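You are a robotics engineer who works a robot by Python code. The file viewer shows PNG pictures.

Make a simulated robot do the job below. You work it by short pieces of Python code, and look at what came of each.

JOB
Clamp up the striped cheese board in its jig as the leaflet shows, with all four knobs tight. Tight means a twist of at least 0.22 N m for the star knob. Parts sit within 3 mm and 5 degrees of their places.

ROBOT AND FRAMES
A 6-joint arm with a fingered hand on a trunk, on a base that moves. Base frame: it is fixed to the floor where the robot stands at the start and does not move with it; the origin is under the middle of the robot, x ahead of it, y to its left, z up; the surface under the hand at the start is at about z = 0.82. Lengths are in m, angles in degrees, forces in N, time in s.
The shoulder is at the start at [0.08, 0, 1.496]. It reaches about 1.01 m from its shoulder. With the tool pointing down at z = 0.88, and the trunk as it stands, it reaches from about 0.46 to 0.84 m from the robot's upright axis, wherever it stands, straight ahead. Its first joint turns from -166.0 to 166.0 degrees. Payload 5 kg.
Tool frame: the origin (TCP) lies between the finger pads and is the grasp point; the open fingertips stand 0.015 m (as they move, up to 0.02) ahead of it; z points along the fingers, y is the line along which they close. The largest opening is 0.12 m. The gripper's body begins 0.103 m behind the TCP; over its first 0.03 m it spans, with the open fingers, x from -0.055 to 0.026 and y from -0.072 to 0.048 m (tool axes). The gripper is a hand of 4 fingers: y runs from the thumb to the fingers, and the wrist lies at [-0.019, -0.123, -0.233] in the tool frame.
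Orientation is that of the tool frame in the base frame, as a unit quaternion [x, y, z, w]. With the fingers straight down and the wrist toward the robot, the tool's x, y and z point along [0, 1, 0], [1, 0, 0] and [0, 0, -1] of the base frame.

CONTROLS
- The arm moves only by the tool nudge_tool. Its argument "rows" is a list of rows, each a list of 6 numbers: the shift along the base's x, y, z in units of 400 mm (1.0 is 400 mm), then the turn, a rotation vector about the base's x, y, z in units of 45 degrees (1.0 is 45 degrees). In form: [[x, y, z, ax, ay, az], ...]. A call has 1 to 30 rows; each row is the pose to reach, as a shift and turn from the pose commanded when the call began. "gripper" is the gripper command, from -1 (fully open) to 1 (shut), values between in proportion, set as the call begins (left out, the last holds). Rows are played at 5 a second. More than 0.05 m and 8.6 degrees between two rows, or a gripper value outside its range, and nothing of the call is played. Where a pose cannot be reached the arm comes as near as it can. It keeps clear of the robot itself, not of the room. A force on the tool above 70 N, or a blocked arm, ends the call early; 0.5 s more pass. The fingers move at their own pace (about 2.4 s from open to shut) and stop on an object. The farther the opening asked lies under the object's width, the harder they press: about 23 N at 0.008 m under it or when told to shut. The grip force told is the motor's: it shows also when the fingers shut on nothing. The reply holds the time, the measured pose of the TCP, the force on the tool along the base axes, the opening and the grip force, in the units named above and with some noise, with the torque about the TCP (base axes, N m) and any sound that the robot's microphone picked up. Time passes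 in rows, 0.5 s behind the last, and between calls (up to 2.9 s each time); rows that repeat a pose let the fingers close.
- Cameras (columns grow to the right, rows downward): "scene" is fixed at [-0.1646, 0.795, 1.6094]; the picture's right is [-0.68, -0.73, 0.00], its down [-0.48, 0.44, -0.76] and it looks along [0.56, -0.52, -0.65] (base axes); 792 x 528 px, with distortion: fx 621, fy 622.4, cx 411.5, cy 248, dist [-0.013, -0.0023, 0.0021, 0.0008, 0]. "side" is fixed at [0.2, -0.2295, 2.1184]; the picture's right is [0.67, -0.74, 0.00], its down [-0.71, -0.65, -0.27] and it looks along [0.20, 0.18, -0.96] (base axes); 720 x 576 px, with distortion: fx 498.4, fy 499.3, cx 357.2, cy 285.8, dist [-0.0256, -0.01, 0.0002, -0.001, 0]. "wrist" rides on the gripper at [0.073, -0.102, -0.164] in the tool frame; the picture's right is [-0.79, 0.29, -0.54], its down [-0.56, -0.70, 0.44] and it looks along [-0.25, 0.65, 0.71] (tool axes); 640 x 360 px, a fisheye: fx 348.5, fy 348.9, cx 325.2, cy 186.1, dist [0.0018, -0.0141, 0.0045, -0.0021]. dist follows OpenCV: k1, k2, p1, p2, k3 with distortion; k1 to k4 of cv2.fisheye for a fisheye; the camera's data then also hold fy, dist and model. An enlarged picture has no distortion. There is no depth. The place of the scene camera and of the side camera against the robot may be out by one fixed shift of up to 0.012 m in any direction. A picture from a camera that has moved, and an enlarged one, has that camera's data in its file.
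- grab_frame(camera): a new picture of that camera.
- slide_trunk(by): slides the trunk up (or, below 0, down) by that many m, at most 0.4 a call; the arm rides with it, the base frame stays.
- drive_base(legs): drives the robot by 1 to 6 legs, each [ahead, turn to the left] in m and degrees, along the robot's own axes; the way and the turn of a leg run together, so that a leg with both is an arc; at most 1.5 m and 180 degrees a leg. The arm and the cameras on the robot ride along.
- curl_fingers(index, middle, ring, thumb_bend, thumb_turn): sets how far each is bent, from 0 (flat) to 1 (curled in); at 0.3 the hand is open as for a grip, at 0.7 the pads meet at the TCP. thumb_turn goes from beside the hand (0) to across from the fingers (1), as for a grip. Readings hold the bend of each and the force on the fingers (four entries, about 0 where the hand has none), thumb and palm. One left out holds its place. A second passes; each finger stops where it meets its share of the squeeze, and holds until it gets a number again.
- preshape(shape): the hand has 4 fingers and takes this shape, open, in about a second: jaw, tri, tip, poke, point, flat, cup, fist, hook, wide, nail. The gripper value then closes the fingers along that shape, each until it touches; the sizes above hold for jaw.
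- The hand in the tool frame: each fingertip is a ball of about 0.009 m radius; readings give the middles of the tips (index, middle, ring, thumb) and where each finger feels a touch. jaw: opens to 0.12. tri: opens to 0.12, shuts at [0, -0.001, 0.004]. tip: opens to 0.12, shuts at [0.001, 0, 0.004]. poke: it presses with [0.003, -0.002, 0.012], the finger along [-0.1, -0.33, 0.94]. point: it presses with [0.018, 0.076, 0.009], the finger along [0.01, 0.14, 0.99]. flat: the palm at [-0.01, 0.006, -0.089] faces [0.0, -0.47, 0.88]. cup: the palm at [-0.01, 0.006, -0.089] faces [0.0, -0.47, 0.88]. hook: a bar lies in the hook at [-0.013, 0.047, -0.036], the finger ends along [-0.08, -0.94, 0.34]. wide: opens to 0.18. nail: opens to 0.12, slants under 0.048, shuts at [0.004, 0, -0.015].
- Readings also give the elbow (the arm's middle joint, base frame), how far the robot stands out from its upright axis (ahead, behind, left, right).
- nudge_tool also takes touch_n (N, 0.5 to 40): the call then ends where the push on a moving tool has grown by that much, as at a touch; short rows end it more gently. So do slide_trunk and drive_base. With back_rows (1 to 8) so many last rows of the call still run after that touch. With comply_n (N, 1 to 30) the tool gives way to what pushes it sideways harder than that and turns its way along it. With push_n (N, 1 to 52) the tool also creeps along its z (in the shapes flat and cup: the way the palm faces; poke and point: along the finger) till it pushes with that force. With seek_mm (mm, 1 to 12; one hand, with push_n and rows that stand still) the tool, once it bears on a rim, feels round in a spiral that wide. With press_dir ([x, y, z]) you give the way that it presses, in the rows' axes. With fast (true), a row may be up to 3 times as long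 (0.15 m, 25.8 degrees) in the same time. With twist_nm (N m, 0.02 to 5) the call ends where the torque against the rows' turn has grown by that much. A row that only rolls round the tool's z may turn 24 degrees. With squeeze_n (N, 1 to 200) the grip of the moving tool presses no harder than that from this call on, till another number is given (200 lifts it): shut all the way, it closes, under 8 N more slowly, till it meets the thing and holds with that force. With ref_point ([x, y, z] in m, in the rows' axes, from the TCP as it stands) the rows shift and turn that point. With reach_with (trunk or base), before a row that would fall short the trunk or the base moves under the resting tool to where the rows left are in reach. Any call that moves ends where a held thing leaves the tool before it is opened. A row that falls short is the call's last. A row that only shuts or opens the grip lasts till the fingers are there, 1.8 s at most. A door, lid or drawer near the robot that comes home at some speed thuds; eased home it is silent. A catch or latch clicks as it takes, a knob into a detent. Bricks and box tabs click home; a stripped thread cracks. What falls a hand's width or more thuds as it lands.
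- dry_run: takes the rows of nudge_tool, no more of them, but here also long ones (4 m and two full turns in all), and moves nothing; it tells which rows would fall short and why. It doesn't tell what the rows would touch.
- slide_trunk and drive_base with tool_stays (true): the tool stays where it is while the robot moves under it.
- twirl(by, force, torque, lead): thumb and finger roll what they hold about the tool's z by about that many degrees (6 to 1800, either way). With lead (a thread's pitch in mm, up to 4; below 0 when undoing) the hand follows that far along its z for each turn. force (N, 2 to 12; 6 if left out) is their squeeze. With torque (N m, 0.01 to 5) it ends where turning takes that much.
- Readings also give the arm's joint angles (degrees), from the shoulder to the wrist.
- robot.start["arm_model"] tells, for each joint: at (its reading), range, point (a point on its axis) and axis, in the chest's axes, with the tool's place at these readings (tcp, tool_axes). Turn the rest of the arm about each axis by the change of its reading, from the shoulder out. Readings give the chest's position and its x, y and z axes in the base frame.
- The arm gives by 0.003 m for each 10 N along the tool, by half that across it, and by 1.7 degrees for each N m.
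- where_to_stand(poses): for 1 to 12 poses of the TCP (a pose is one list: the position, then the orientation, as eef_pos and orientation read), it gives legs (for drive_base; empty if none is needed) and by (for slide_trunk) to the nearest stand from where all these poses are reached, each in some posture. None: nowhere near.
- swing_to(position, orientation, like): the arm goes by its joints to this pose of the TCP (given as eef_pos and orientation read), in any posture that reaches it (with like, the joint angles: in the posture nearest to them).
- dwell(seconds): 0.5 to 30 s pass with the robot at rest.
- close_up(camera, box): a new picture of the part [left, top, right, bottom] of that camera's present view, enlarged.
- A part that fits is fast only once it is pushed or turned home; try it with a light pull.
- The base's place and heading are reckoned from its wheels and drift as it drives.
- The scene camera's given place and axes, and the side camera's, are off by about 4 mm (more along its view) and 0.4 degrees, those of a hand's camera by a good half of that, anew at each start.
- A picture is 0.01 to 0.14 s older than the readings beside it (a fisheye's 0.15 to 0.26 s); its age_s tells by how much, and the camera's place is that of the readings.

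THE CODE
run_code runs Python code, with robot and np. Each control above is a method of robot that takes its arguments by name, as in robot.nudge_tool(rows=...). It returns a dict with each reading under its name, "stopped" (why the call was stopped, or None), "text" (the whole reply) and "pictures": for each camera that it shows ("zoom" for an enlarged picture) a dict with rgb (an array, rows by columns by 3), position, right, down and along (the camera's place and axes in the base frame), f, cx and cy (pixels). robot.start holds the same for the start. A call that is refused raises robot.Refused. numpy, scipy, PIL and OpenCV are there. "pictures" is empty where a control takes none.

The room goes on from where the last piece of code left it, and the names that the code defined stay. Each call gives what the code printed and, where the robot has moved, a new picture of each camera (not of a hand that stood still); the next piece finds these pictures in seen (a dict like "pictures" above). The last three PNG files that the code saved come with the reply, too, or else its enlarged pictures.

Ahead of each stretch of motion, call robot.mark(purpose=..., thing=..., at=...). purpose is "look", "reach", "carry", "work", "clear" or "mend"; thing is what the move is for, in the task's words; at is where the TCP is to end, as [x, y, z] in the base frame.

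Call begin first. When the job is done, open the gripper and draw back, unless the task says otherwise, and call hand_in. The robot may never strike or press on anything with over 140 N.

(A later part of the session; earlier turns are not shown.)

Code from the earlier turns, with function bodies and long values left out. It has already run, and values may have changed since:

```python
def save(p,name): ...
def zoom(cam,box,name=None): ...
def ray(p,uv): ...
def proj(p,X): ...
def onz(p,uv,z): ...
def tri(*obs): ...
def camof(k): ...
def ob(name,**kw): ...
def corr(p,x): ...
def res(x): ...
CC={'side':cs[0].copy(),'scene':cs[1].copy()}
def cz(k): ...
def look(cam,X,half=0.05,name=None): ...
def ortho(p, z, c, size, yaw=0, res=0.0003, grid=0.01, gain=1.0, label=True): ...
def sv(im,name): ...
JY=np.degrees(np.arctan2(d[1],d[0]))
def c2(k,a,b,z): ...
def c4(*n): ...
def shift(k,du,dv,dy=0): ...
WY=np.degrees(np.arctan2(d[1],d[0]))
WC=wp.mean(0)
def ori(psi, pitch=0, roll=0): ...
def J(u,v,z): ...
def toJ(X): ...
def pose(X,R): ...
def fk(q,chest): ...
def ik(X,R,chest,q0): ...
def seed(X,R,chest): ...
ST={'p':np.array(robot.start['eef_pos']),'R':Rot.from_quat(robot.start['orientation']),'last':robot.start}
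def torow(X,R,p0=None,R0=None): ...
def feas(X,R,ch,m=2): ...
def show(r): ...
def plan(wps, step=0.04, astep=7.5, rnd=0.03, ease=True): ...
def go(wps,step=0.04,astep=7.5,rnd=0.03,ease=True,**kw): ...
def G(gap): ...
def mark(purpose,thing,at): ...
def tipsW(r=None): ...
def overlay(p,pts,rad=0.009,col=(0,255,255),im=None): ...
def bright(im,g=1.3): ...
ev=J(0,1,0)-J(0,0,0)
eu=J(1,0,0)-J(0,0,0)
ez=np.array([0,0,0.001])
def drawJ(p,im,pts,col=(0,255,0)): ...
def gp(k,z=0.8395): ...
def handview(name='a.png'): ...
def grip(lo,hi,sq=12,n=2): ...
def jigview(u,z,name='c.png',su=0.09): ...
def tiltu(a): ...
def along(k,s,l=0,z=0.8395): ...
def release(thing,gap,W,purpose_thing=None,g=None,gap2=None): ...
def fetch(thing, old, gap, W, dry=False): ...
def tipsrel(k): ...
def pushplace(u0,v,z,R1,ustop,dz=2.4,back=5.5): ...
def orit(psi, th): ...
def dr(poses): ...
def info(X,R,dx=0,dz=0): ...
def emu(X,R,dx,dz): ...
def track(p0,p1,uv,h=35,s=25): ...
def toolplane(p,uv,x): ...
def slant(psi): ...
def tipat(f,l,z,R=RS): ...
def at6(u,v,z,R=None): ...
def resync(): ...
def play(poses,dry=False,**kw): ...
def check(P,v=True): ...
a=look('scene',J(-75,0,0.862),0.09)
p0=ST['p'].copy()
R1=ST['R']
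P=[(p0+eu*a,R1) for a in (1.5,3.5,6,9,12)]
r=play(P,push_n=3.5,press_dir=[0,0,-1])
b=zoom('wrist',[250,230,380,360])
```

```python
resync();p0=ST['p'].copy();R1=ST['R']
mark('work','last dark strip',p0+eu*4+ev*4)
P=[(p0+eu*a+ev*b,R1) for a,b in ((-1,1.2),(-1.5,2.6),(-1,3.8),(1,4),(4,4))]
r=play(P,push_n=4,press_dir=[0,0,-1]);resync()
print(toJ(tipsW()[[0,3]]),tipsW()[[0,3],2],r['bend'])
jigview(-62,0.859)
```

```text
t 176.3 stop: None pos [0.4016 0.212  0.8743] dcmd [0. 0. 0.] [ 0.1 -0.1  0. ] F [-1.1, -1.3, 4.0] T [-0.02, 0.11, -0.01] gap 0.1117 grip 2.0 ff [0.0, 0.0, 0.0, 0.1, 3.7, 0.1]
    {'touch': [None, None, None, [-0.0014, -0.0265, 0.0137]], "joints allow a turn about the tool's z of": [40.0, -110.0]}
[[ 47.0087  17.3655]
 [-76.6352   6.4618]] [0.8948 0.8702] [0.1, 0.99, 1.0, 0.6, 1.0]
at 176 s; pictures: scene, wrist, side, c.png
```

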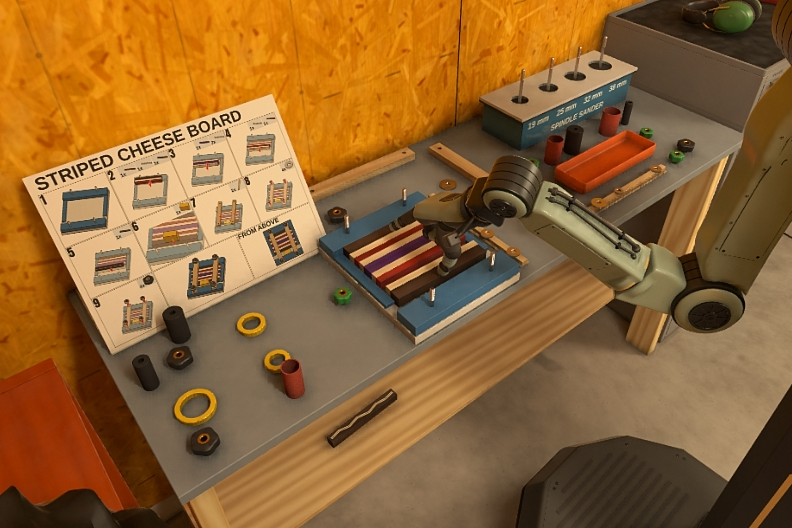

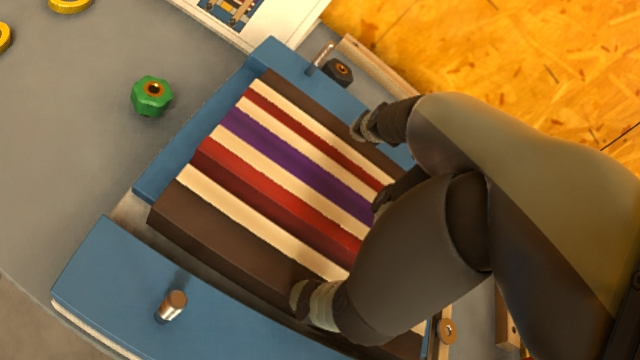

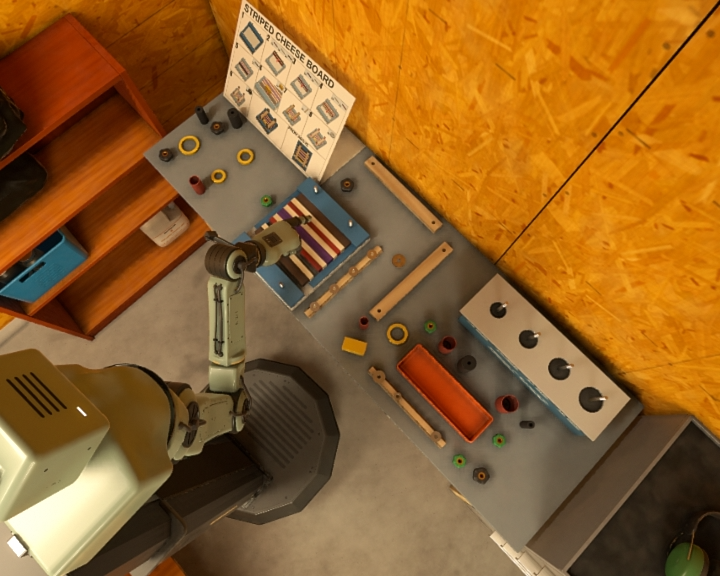

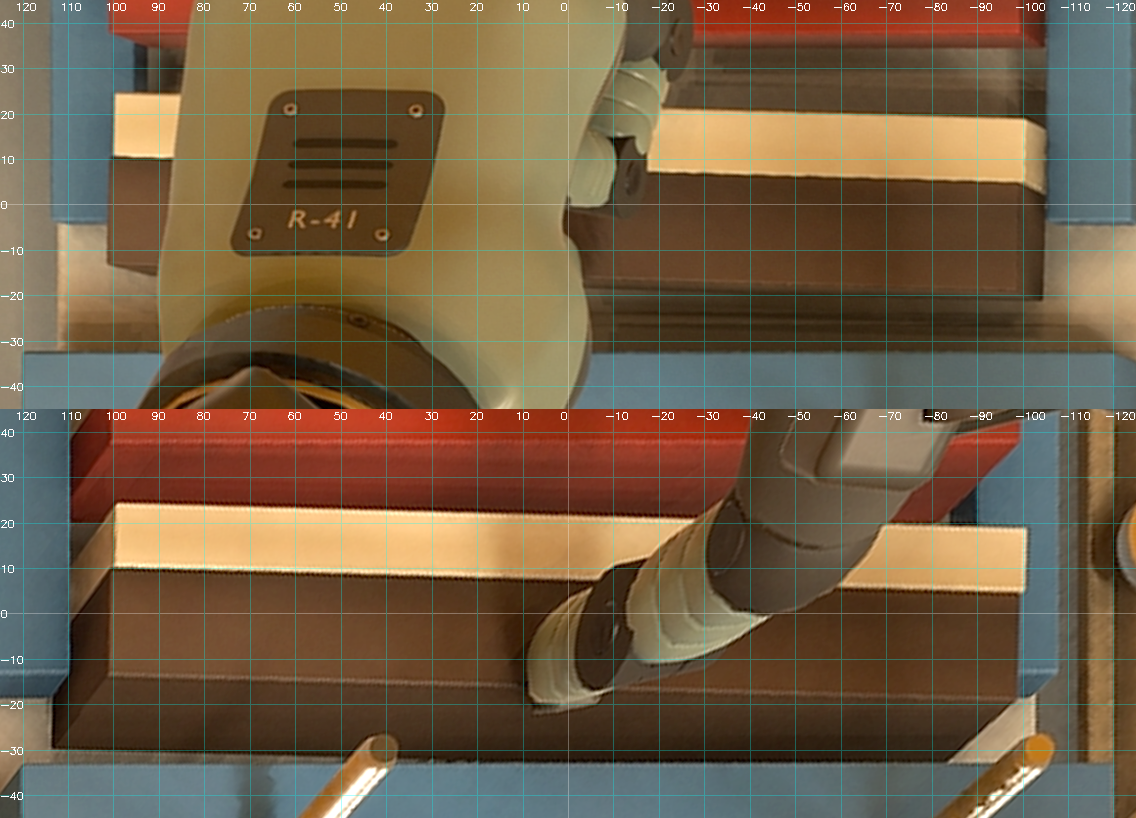

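```python
resync();p0=ST['p'].copy();R1=ST['R']
mark('work','last dark strip',p0+eu*20-ev*1.5)
P=[(p0+eu*a+ev*b,R1) for a,b in ((2.5,-0.7),(6.5,-1.3),(10.5,-1.5),(14,-1.5),(17,-1.5),(19,-1.5),(20,-1.5))]
r=play(P,push_n=4,press_dir=[0,0,-1]);resync()
print(toJ(tipsW()[[0,3]]),tipsW()[[0,3],2],r['bend'])
jigview(-50,0.859,su=0.11)
```

```text
t 178.1 stop: None pos [0.421  0.2097 0.8745] dcmd [0. 0. 0.] [-0.1  0.1 -0. ] F [-4.0, 2.2, 4.8] T [0.03, 0.22, 0.01] gap 0.1148 grip 3.3 ff [0.1, 0.0, 0.0, 0.0, 7.1, 0.0]
    {'touch': [None, None, None, [-0.0013, -0.0287, 0.013]], "joints allow a turn about the tool's z of": [50.0, -110.0]}
[[ 67.7753  16.4822]
 [-60.8987   5.2823]] [0.8945 0.8683] [0.1, 0.99, 1.0, 0.59, 1.0]
at 178 s; pictures: scene, wrist, side, c.png
```

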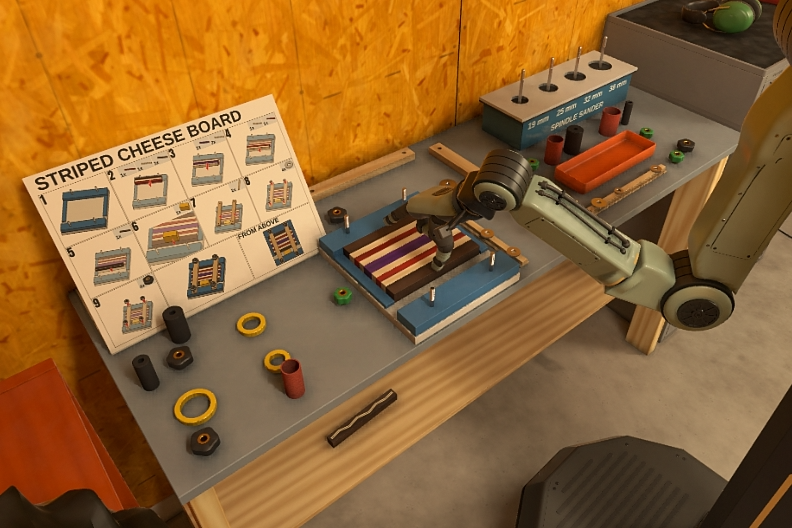

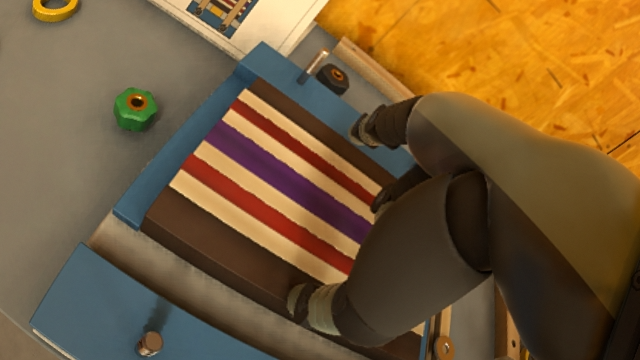

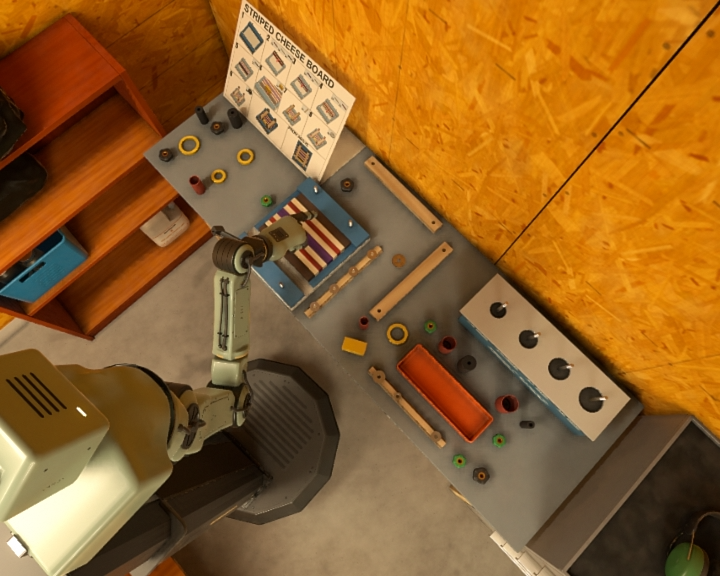

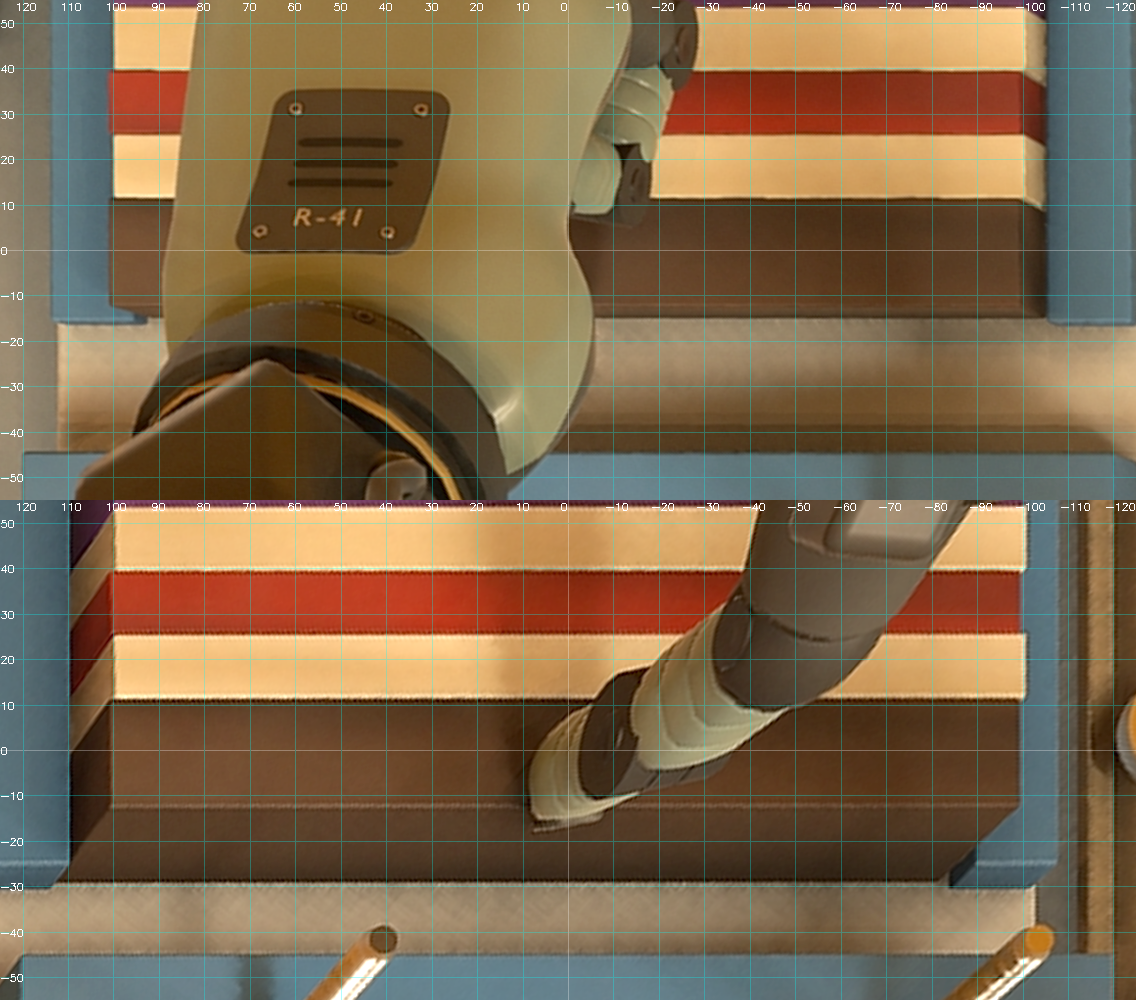

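```python
resync();p0=ST['p'].copy();R1=ST['R']
e=p0+ez*32-eu*8-ev*14
mark('clear','last dark strip',e)
r=play([(p0+ez*3-eu*1.5,R1),(p0+ez*12-eu*3.5,R1),(p0+ez*24-eu*6-ev*6,orit(JY+2,3.5)),(e,orit(JY+4,3))])
r=robot.preshape(shape='tri');show(r);print(np.array(r['fingertips'])*1000)
a=look('scene',[WC[0]+0.02,WC[1],0.85],0.06); sv(bright(a['rgb']),'a.png')
ims=[ortho(look(cam,[WC[0],WC[1],0.8646],0.09),0.8646,WC,(0.16,0.10),WY-90,res=0.0002,gain=1.1) for cam in('side','scene')]
sv(np.hstack(ims),'b.png')
l=zoom('scene',[135,205,215,265]); sv(bright(l['rgb']),'c.png')
```

```text
t 179.3 stop: None pos [0.4131 0.196  0.9053] dcmd [ 1.1 -0.3 -1.2] [ 0.2 -0.2  0.5] F [0.2, 0.4, 0.5] T [0.0, -0.01, 0.04] gap 0.1097 grip 0.1 ff [0.1, 0.0, 0.0, 0.0, 0.0, 0.1]
    {"joints allow a turn about the tool's z of": [40.0, -90.0]}
t 180.2 stop: None pos [0.4126 0.196  0.9054] dcmd [ 0.6 -0.3 -1.1] [ 0.1 -0.3  0.3] F [0.5, 1.1, 0.1] T [-0.01, -0.01, 0.0] gap 0.1128 grip 0.1 ff [0.1, 0.0, 0.0, 0.1, 0.0, 0.1]
[[ 10.9  68.1   3.6]
 [-11.4  65.2   4.3]
 [-33.2  -8.5 -66.2]
 [ -0.2 -66.2   3.6]]
at 182 s; pictures: scene, wrist, side, a.png, b.png, c.png
```

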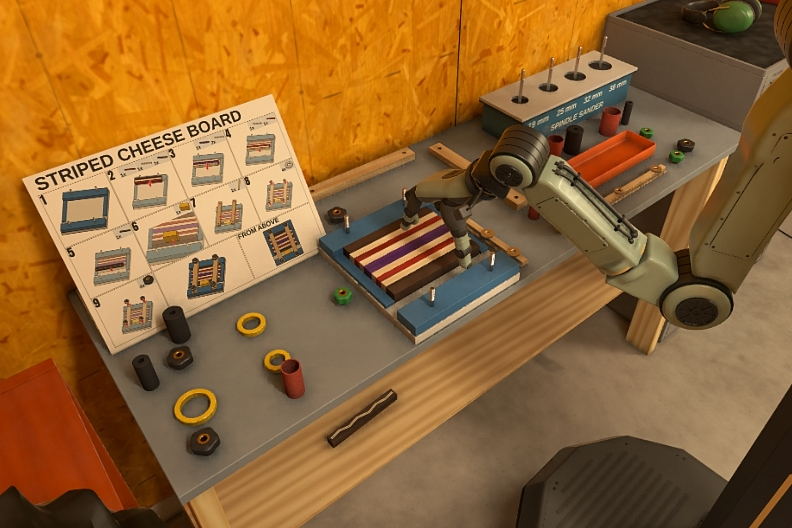

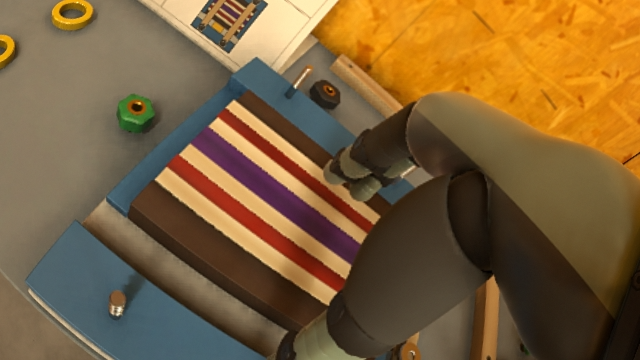

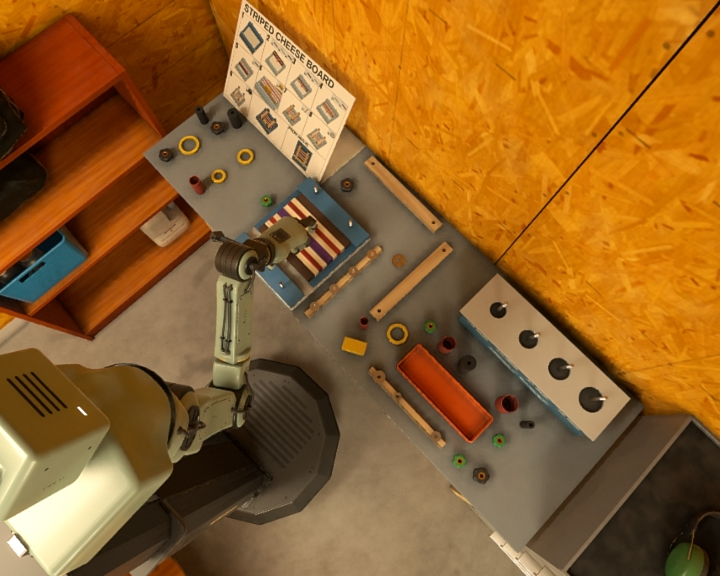

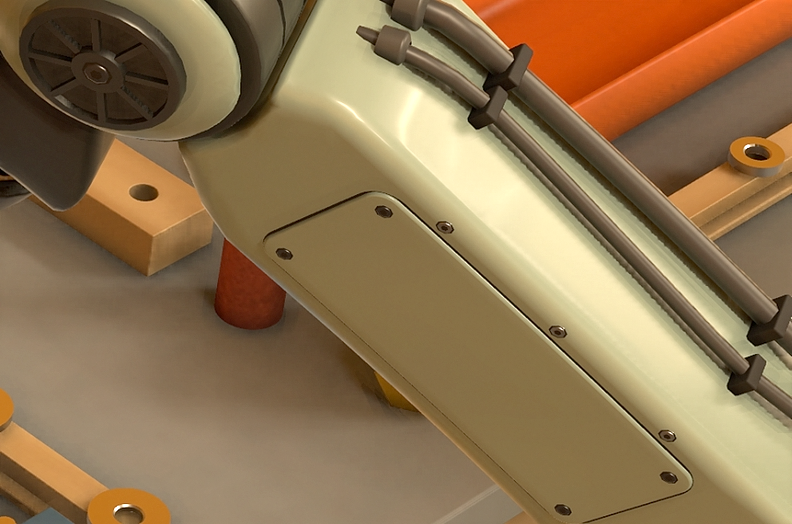

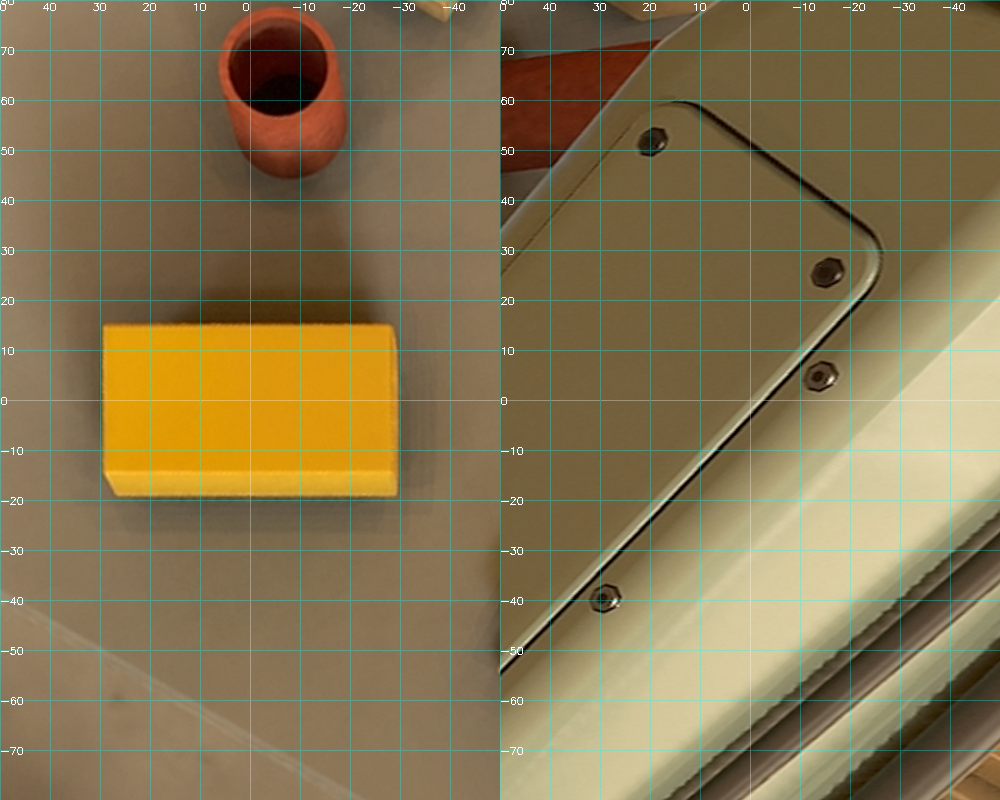

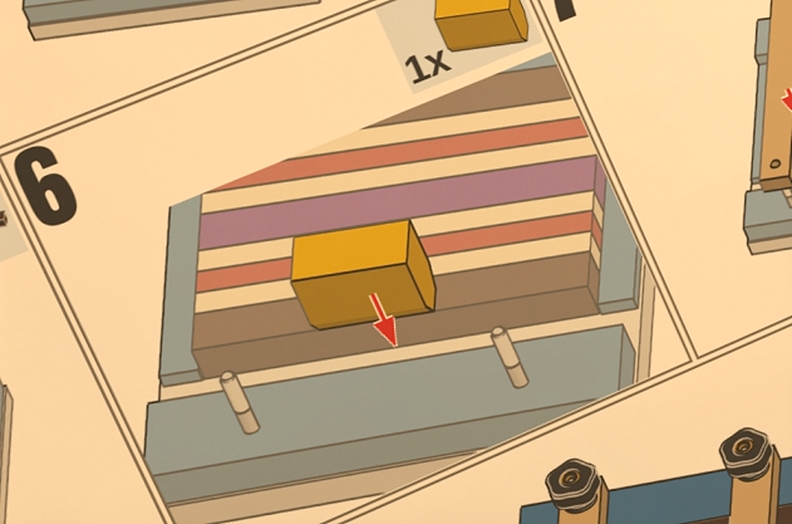

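```python
psiW=WY-90
aw=np.radians(psiW);wa=np.array([np.cos(aw),np.sin(aw),0]);wl=np.array([-np.sin(aw),np.cos(aw),0])
Wc=np.array([WC[0],WC[1],0])+wa*0.0005+wl*0.0007
RW=orit(psiW,2)
mark('reach','wedge',Wc+[0,0,0.860])
P=plan([([0.408,0.16,0.935],orit(4,3)),(Wc+[0.008,0.03,0.93],RW),(Wc+[0,0,0.888],RW)])
check(P)
r=play(P,gripper=G(0.040))
T=tipsW();print(np.c_[(T-Wc)@np.c_[wa,wl]*1000,T[:,2]])
a=look('scene',Wc+[0.01,0,0.87],0.06); sv(bright(a['rgb']),'a.png')
b=zoom('wrist',[200,140,440,360]); sv(bright(b['rgb']),'b.png')
```

```text
rows 10 elbow j 132..143 wrist 108 err 0.0 elbow x rel 0.069 z 0.940
t 184.3 stop: None pos [ 0.3379 -0.0966  0.8847] dcmd [-0.5  1.3 -3.3] [ 0.5 -0.5  0.4] F [0.3, -0.3, 0.4] T [0.01, 0.03, -0.03] gap 0.039 grip 0.1 ff [0.0, 0.0, 0.0, 0.0, 0.1, 0.0]
    {"joints allow a turn about the tool's z of": [40.0, -20.0]}
[[ 29.1071  12.7049   0.8814]
 [ 28.746   -8.7972   0.8812]
 [-11.3255 -32.093    0.9503]
 [-29.2783   1.5504   0.879 ]]
at 184 s; pictures: scene, wrist, side, a.png, b.png
```

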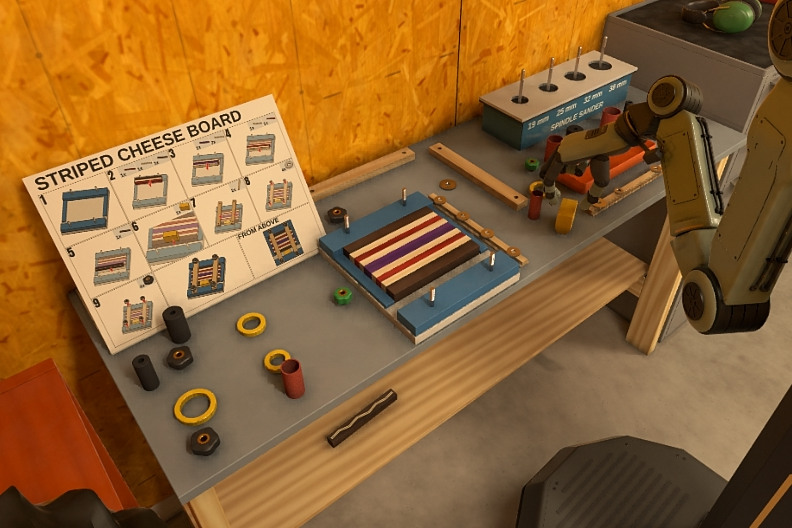

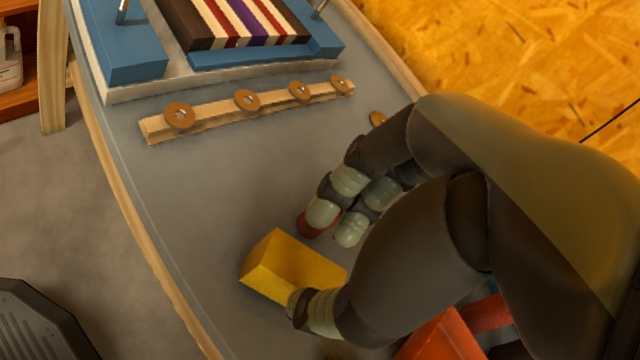

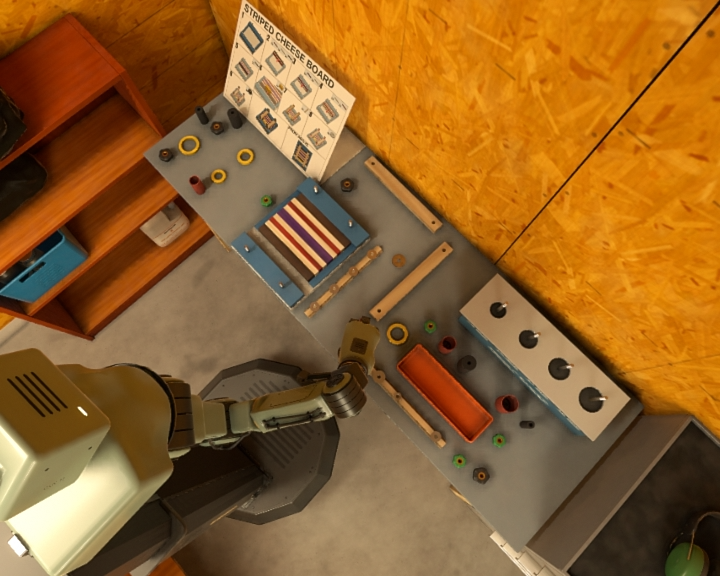

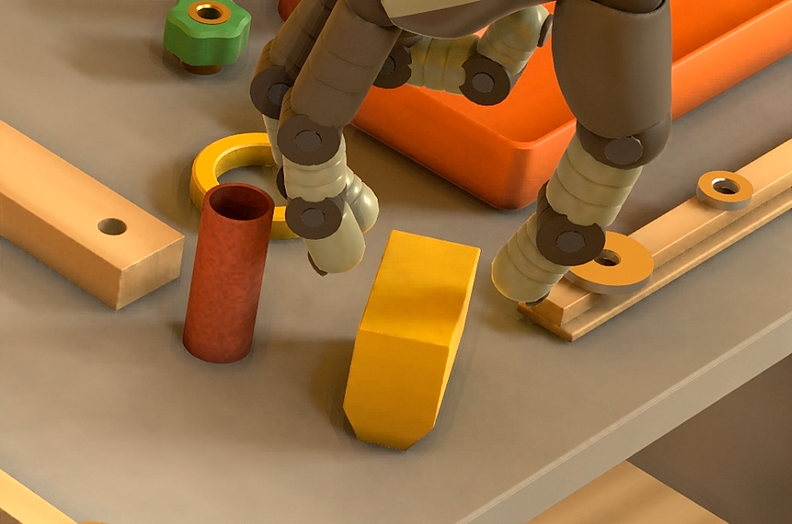

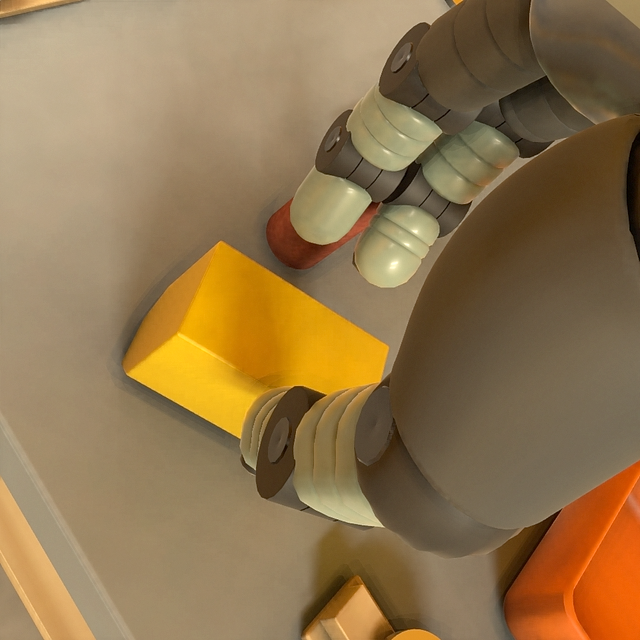

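```python
def onplane(p,uv,n,d):
    o=p['position'];v=ray(p,uv)
    v=np.array(v[1] if isinstance(v,tuple) else v).reshape(-1)[:3]
    t=(d-np.dot(o,n))/np.dot(v,n);return o+t*v
for nm,uv,lat in (('iDIP',(311,215),21.7),('iPIP',(306,138),22),('mPIP',(275,93),0.5),('mDIP back edge',(275,180),0),('sleeve top',(240,200),-6),('sleeve top near',(273,205),-6),('tDIP',(570,240),12)):
    X=onplane(a,uv,wl,np.dot(Wc,wl)+lat/1000);print(nm,((X-Wc)@wa*1000).round(1),X[2].round(4))
a2=look('scene',Wc+wa*0.045+[0,0,0.89],0.02); sv(bright(a2['rgb']),'a.png')
```

```text
iDIP 36.0 0.9
iPIP 41.7 0.9289
mPIP 56.3 0.929
mDIP back edge 51.8 0.8954
sleeve top 62.8 0.8804
sleeve top near 51.8 0.8812
tDIP -44.3 0.9045
at 184 s; pictures: a.png
```

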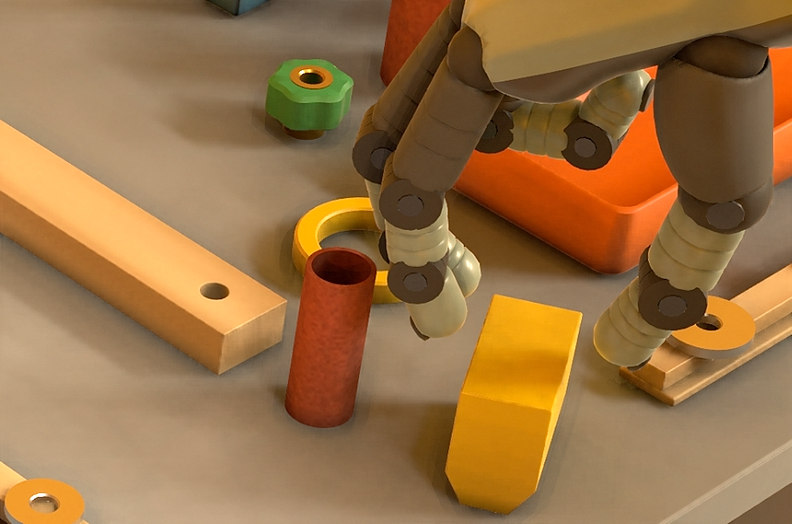

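```python
resync()
RW=orit(psiW,3.5)
g=Wc-wa*0.0015-wl*0.009+[0,0,0.862]
mark('reach','wedge',g)
P=[(g+ez*20+wl*0.004,RW),(g+ez*16,RW),(g+ez*11,RW),(g+ez*6,RW),(g+ez*2,RW),(g,RW)]
r=play(P,gripper=G(0.0355),touch_n=3)
T=tipsW();print(np.c_[(T-Wc)@np.c_[wa,wl]*1000,T[:,2]])
if not r['stopped']:
    ok=grip(0.02,0.034,sq=14)
    T=tipsW();print(np.c_[(T-Wc)@np.c_[wa,wl]*1000,T[:,2]])
a2=look('scene',Wc+wa*0.02+[0,0,0.865],0.02); sv(bright(a2['rgb']),'a.png')
```

```text
t 185.9 stop: None pos [ 0.3433 -0.1101  0.863 ] dcmd [ 2.3 -3.4  1. ] [-0.3  0.1 -0.2] F [0.0, 0.7, -0.6] T [0.0, 0.01, -0.03] gap 0.0369 grip 0.0 ff [0.0, 0.0, 0.1, 0.0, 0.1, 0.0]
    {"joints allow a turn about the tool's z of": [30.0, -20.0]}
[[ 26.1795  -2.1876   0.8592]
 [ 26.5996 -23.5873   0.8596]
 [-13.2658 -45.9788   0.9287]
 [-27.9434 -12.8379   0.8575]]
t 187.4 stop: None pos [ 0.3434 -0.11    0.8631] dcmd [ 2.4 -3.3  1.1] [-0.4  0.2 -0.4] F [1.1, 0.6, -0.4] T [0.04, 0.02, 0.04] gap 0.0257 grip 13.6 ff [6.5, 6.0, 0.0, 0.1, 12.4, 0.0]
    {'mean force': [0.08, 0.04, -0.01], 'touch': [[0.0111, 0.0142, 0.0053], [-0.0125, 0.0127, 0.0044], None, [-0.0001, -0.0158, 0.0027]], "joints allow a turn about the tool's z of": [30.0, -20.0]}
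[[ 20.4879  -2.0265   0.8585]
 [ 20.5976 -24.8161   0.8608]
 [-13.0666 -45.7787   0.9361]
 [-23.1943 -13.1017   0.8592]]
at 187 s; pictures: scene, wrist, side, a.png
```

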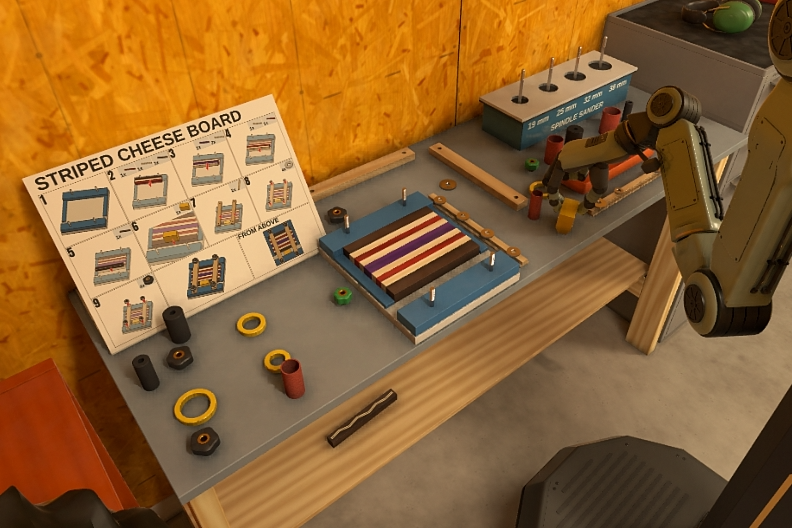

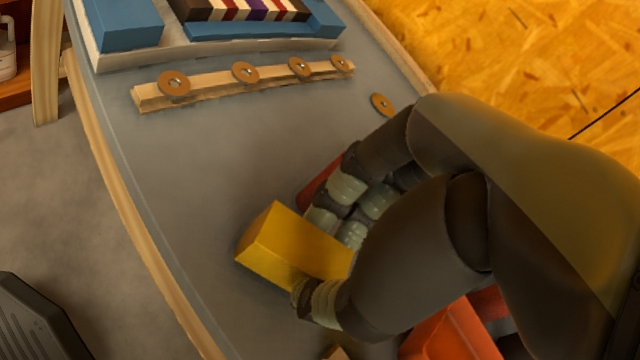

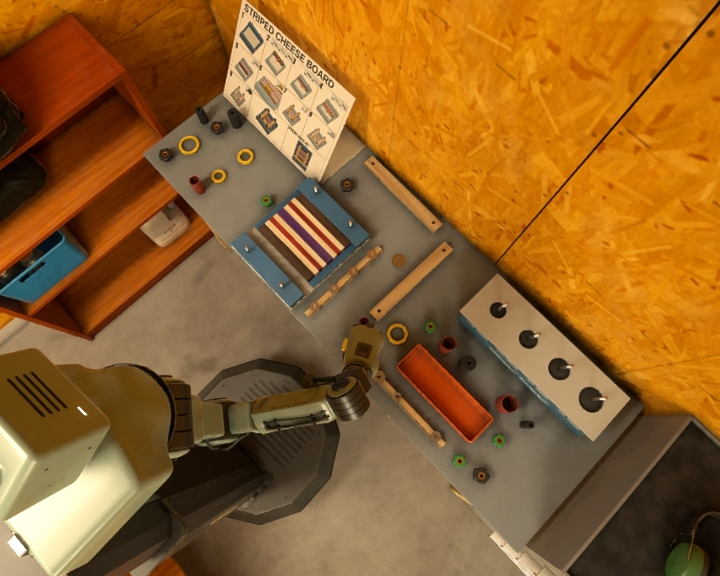

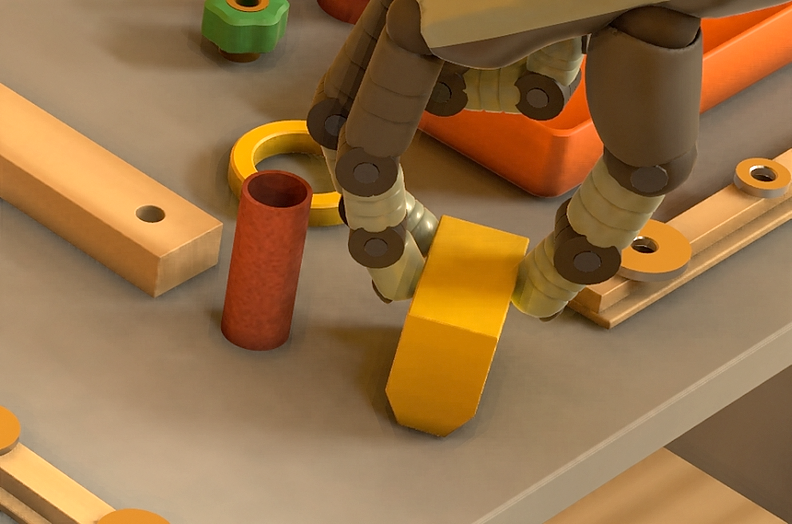

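```python
resync();p0=ST['p'].copy()
RWp=orit(JY,3.5)
h=J(-79,-13,0.9085)
mark('carry','wedge',J(-79,-13,0.8816))
P=plan([(p0+ez*45+wl*0.002,RW),(J(-78,-190,0.932),orit(10,3.5)),(J(-76,-40,0.928),RWp),(h+ez*8,RWp),(h,RWp)],rnd=0.025)
check(P)
r=play(P)
zt=r['eef_pos'][2]+0.0015
print(toJ(r['eef_pos']),zt)
a=look('scene',J(-79,0,0.88),0.06); sv(bright(a['rgb']),'a.png')
ims=[ortho(look(cam,J(-79,0,0.88),0.07),zt,J(-78.4,0,0),(0.08,0.10),JY,res=0.00017,gain=1.1) for cam in('side','scene')]
sv(np.hstack(ims),'c.png')
b=zoom('wrist',[200,140,440,360]); sv(bright(b['rgb']),'b.png')
```

```text
rows 11 elbow j 132..146 wrist 106 err 0.0 elbow x rel 0.042 z 0.940
t 190.2 stop: None pos [0.3716 0.197  0.9101] dcmd [-1.6  2.2  1.6] [0.  0.  0.3] F [-0.3, 1.0, 0.2] T [-0.04, -0.02, -0.01] gap 0.0257 grip 13.6 ff [6.0, 5.8, 0.1, 0.0, 11.9, 0.1]
    {'touch': [[0.0111, 0.0141, 0.0051], [-0.0104, 0.0135, 0.0037], None, [0.0004, -0.0162, 0.0032]], "joints allow a turn about the tool's z of": [30.0, -90.0]}
[-80.7956 -10.9363] 0.9116
at 190 s; pictures: scene, wrist, side, a.png, c.png, b.png
```

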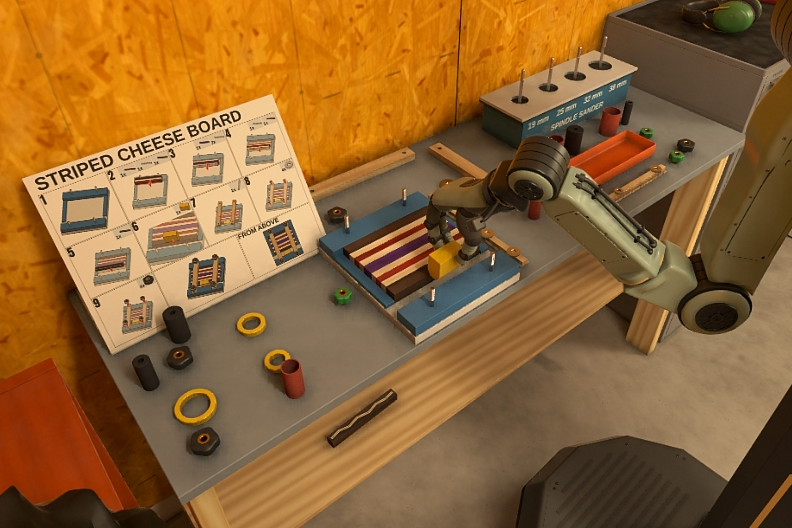

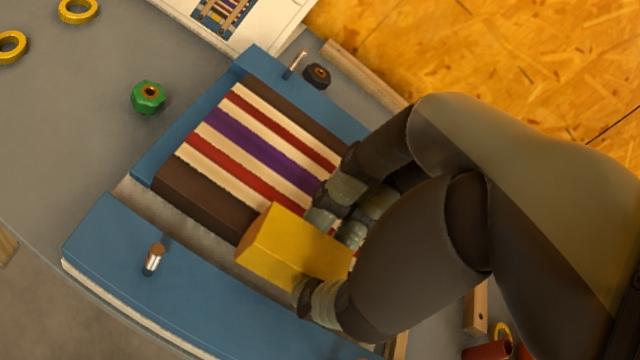

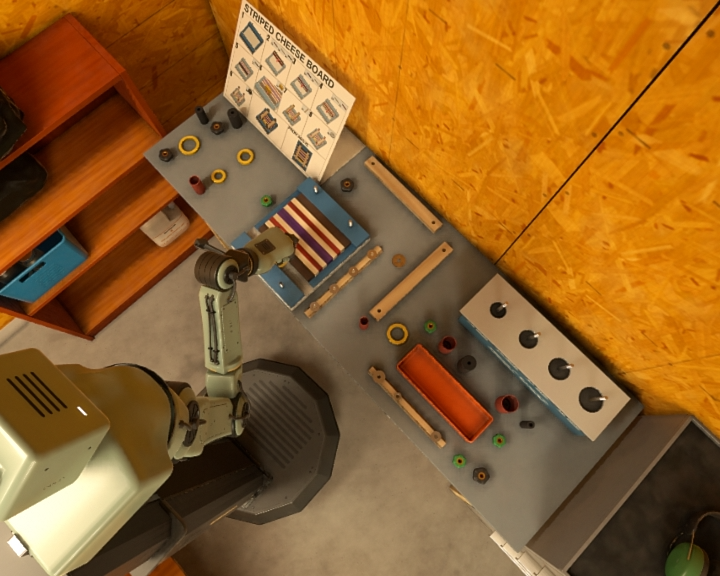

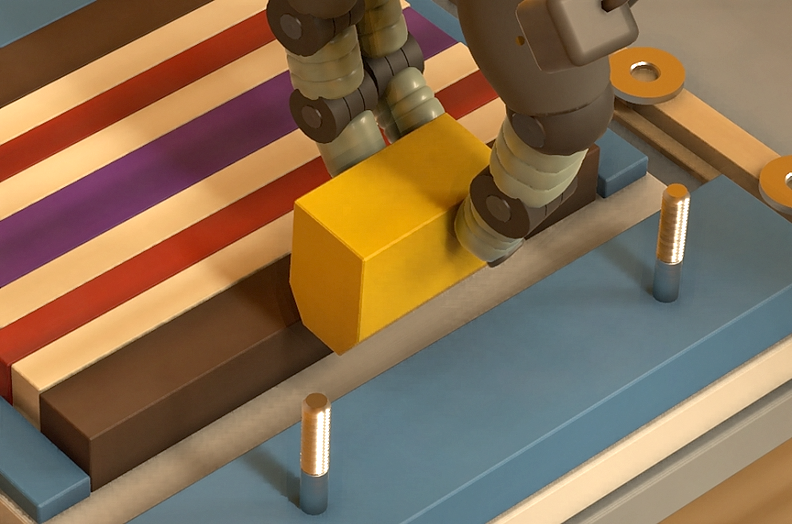

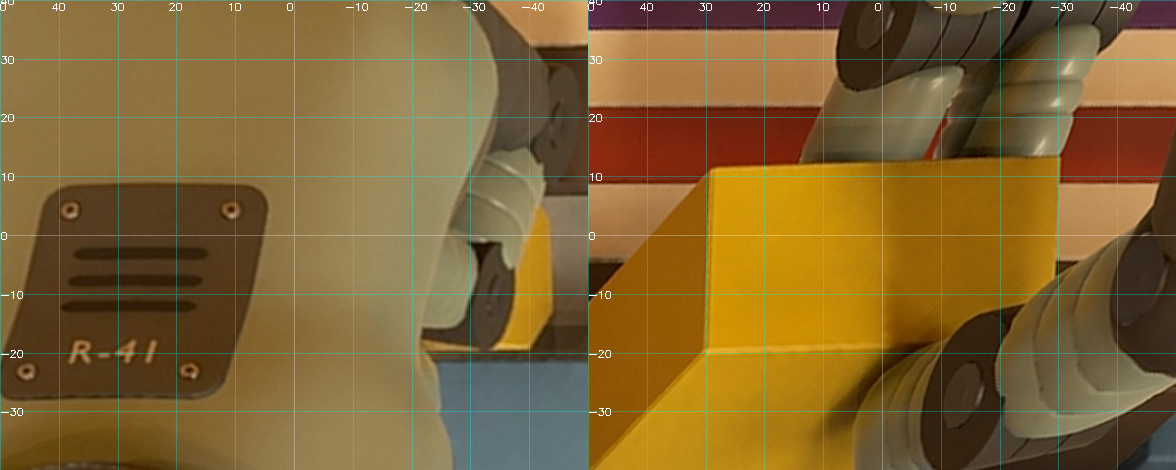

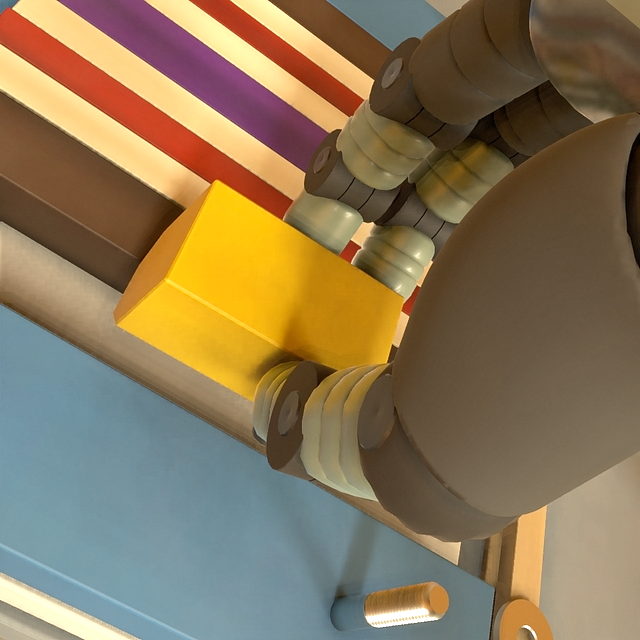

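```python
print(CC)
def T2(*obs):
    A=np.zeros((3,3));bb=np.zeros(3);L=[]
    for p,uv in obs:
        o,d=ray(p,uv);M=np.eye(3)-np.outer(d,d);A+=M;bb+=M@o;L.append((o,M))
    X=np.linalg.solve(A,bb);return X,max(np.linalg.norm(M@(X-o)) for o,M in L)*1000
bw=corr(b,CC['wrist']) if 'wrist' in CC else b
for nm,u1,u2 in (('TLF',(295,202),(218,180)),('TLN',(362,259),(166,281)),('TRF',(444,113),(404,297)),('LNlow',(357,343),(115,323)),('stud NL',(316,400),(437,601)),('strip9 rear top L',(91,441),None)):
    if u2 is None: continue
    X,e=T2((a,u1),(bw,u2));print(nm,toJ(X).round(1),X[2].round(4),round(e,1))
```

```text
{'side': array([ 0.0012, -0.0013, -0.0058, -0.001 , -0.0005, -0.0019]), 'scene': array([-0.002 , -0.0036, -0.0049,  0.0058,  0.0019, -0.0063])}
TLF [-69.9  31.8] 0.9158 1.0
TLN [-98.4  31.2] 0.9131 0.3
TRF [-68.4 -25.7] 0.9168 0.8
LNlow [-96.3  30.7] 0.8795 0.8
stud NL [-208.4  114.2] 1.0549 49.6
at 190 s; pictures: none, as the robot has not moved
```

```python
resync();p0=ST['p'].copy()
R1=tiltu(2.0)*orit(JY,0.7)
u0,v0=toJ(p0);u1=u0+2.6;v1=v0-1.2
mark('carry','wedge',J(u1,v1,0.8816))
P=[(J(u1,v1,z),R1) for z in (0.907,0.902,0.897,0.892,0.888,0.885,0.883,0.8815,0.880,0.8785)]
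r=play(P,touch_n=3)
print(toJ(r['eef_pos']))
zt=r['eef_pos'][2]+0.0012
a=look('scene',J(-79,0,0.87),0.06); sv(bright(a['rgb']),'a.png')
ims=[ortho(look(cam,J(-79,0,0.87),0.07),zt,J(-78.4,0,0),(0.08,0.10),JY,res=0.00017,gain=1.1) for cam in('side','scene')]
sv(np.hstack(ims),'c.png')
b=zoom('wrist',[200,140,440,360]); sv(bright(b['rgb']),'b.png')
```

```text
t 192.8 stop: stopped in row 10: the force on the tool changed by as much as was asked; the commanded pose now lies on the row's line, as far along as the tool got pos [0.3749 0.1942 0.8811] dcmd [0. 0. 0.] [ 0.4 -0.1 -0.2] F [0.6, 0.3, 0.2] T [-0.04, -0.01, 0.01] gap 0.026 grip 14.0 ff [6.7, 5.6, 0.0, 0.0, 12.3, 0.0]
    {'touch': [[0.0098, 0.0137, 0.0046], [-0.0118, 0.0142, 0.0033], None, [0.0001, -0.0162, 0.0026]], "joints allow a turn about the tool's z of": [40.0, -100.0], 'stopped in row 10': "the force on the tool changed by as much as was asked; the commanded pose now lies on the row's line, as far along as the tool got"}
[-77.3028 -13.4917]
at 193 s; pictures: scene, wrist, side, a.png, c.png, b.png
```

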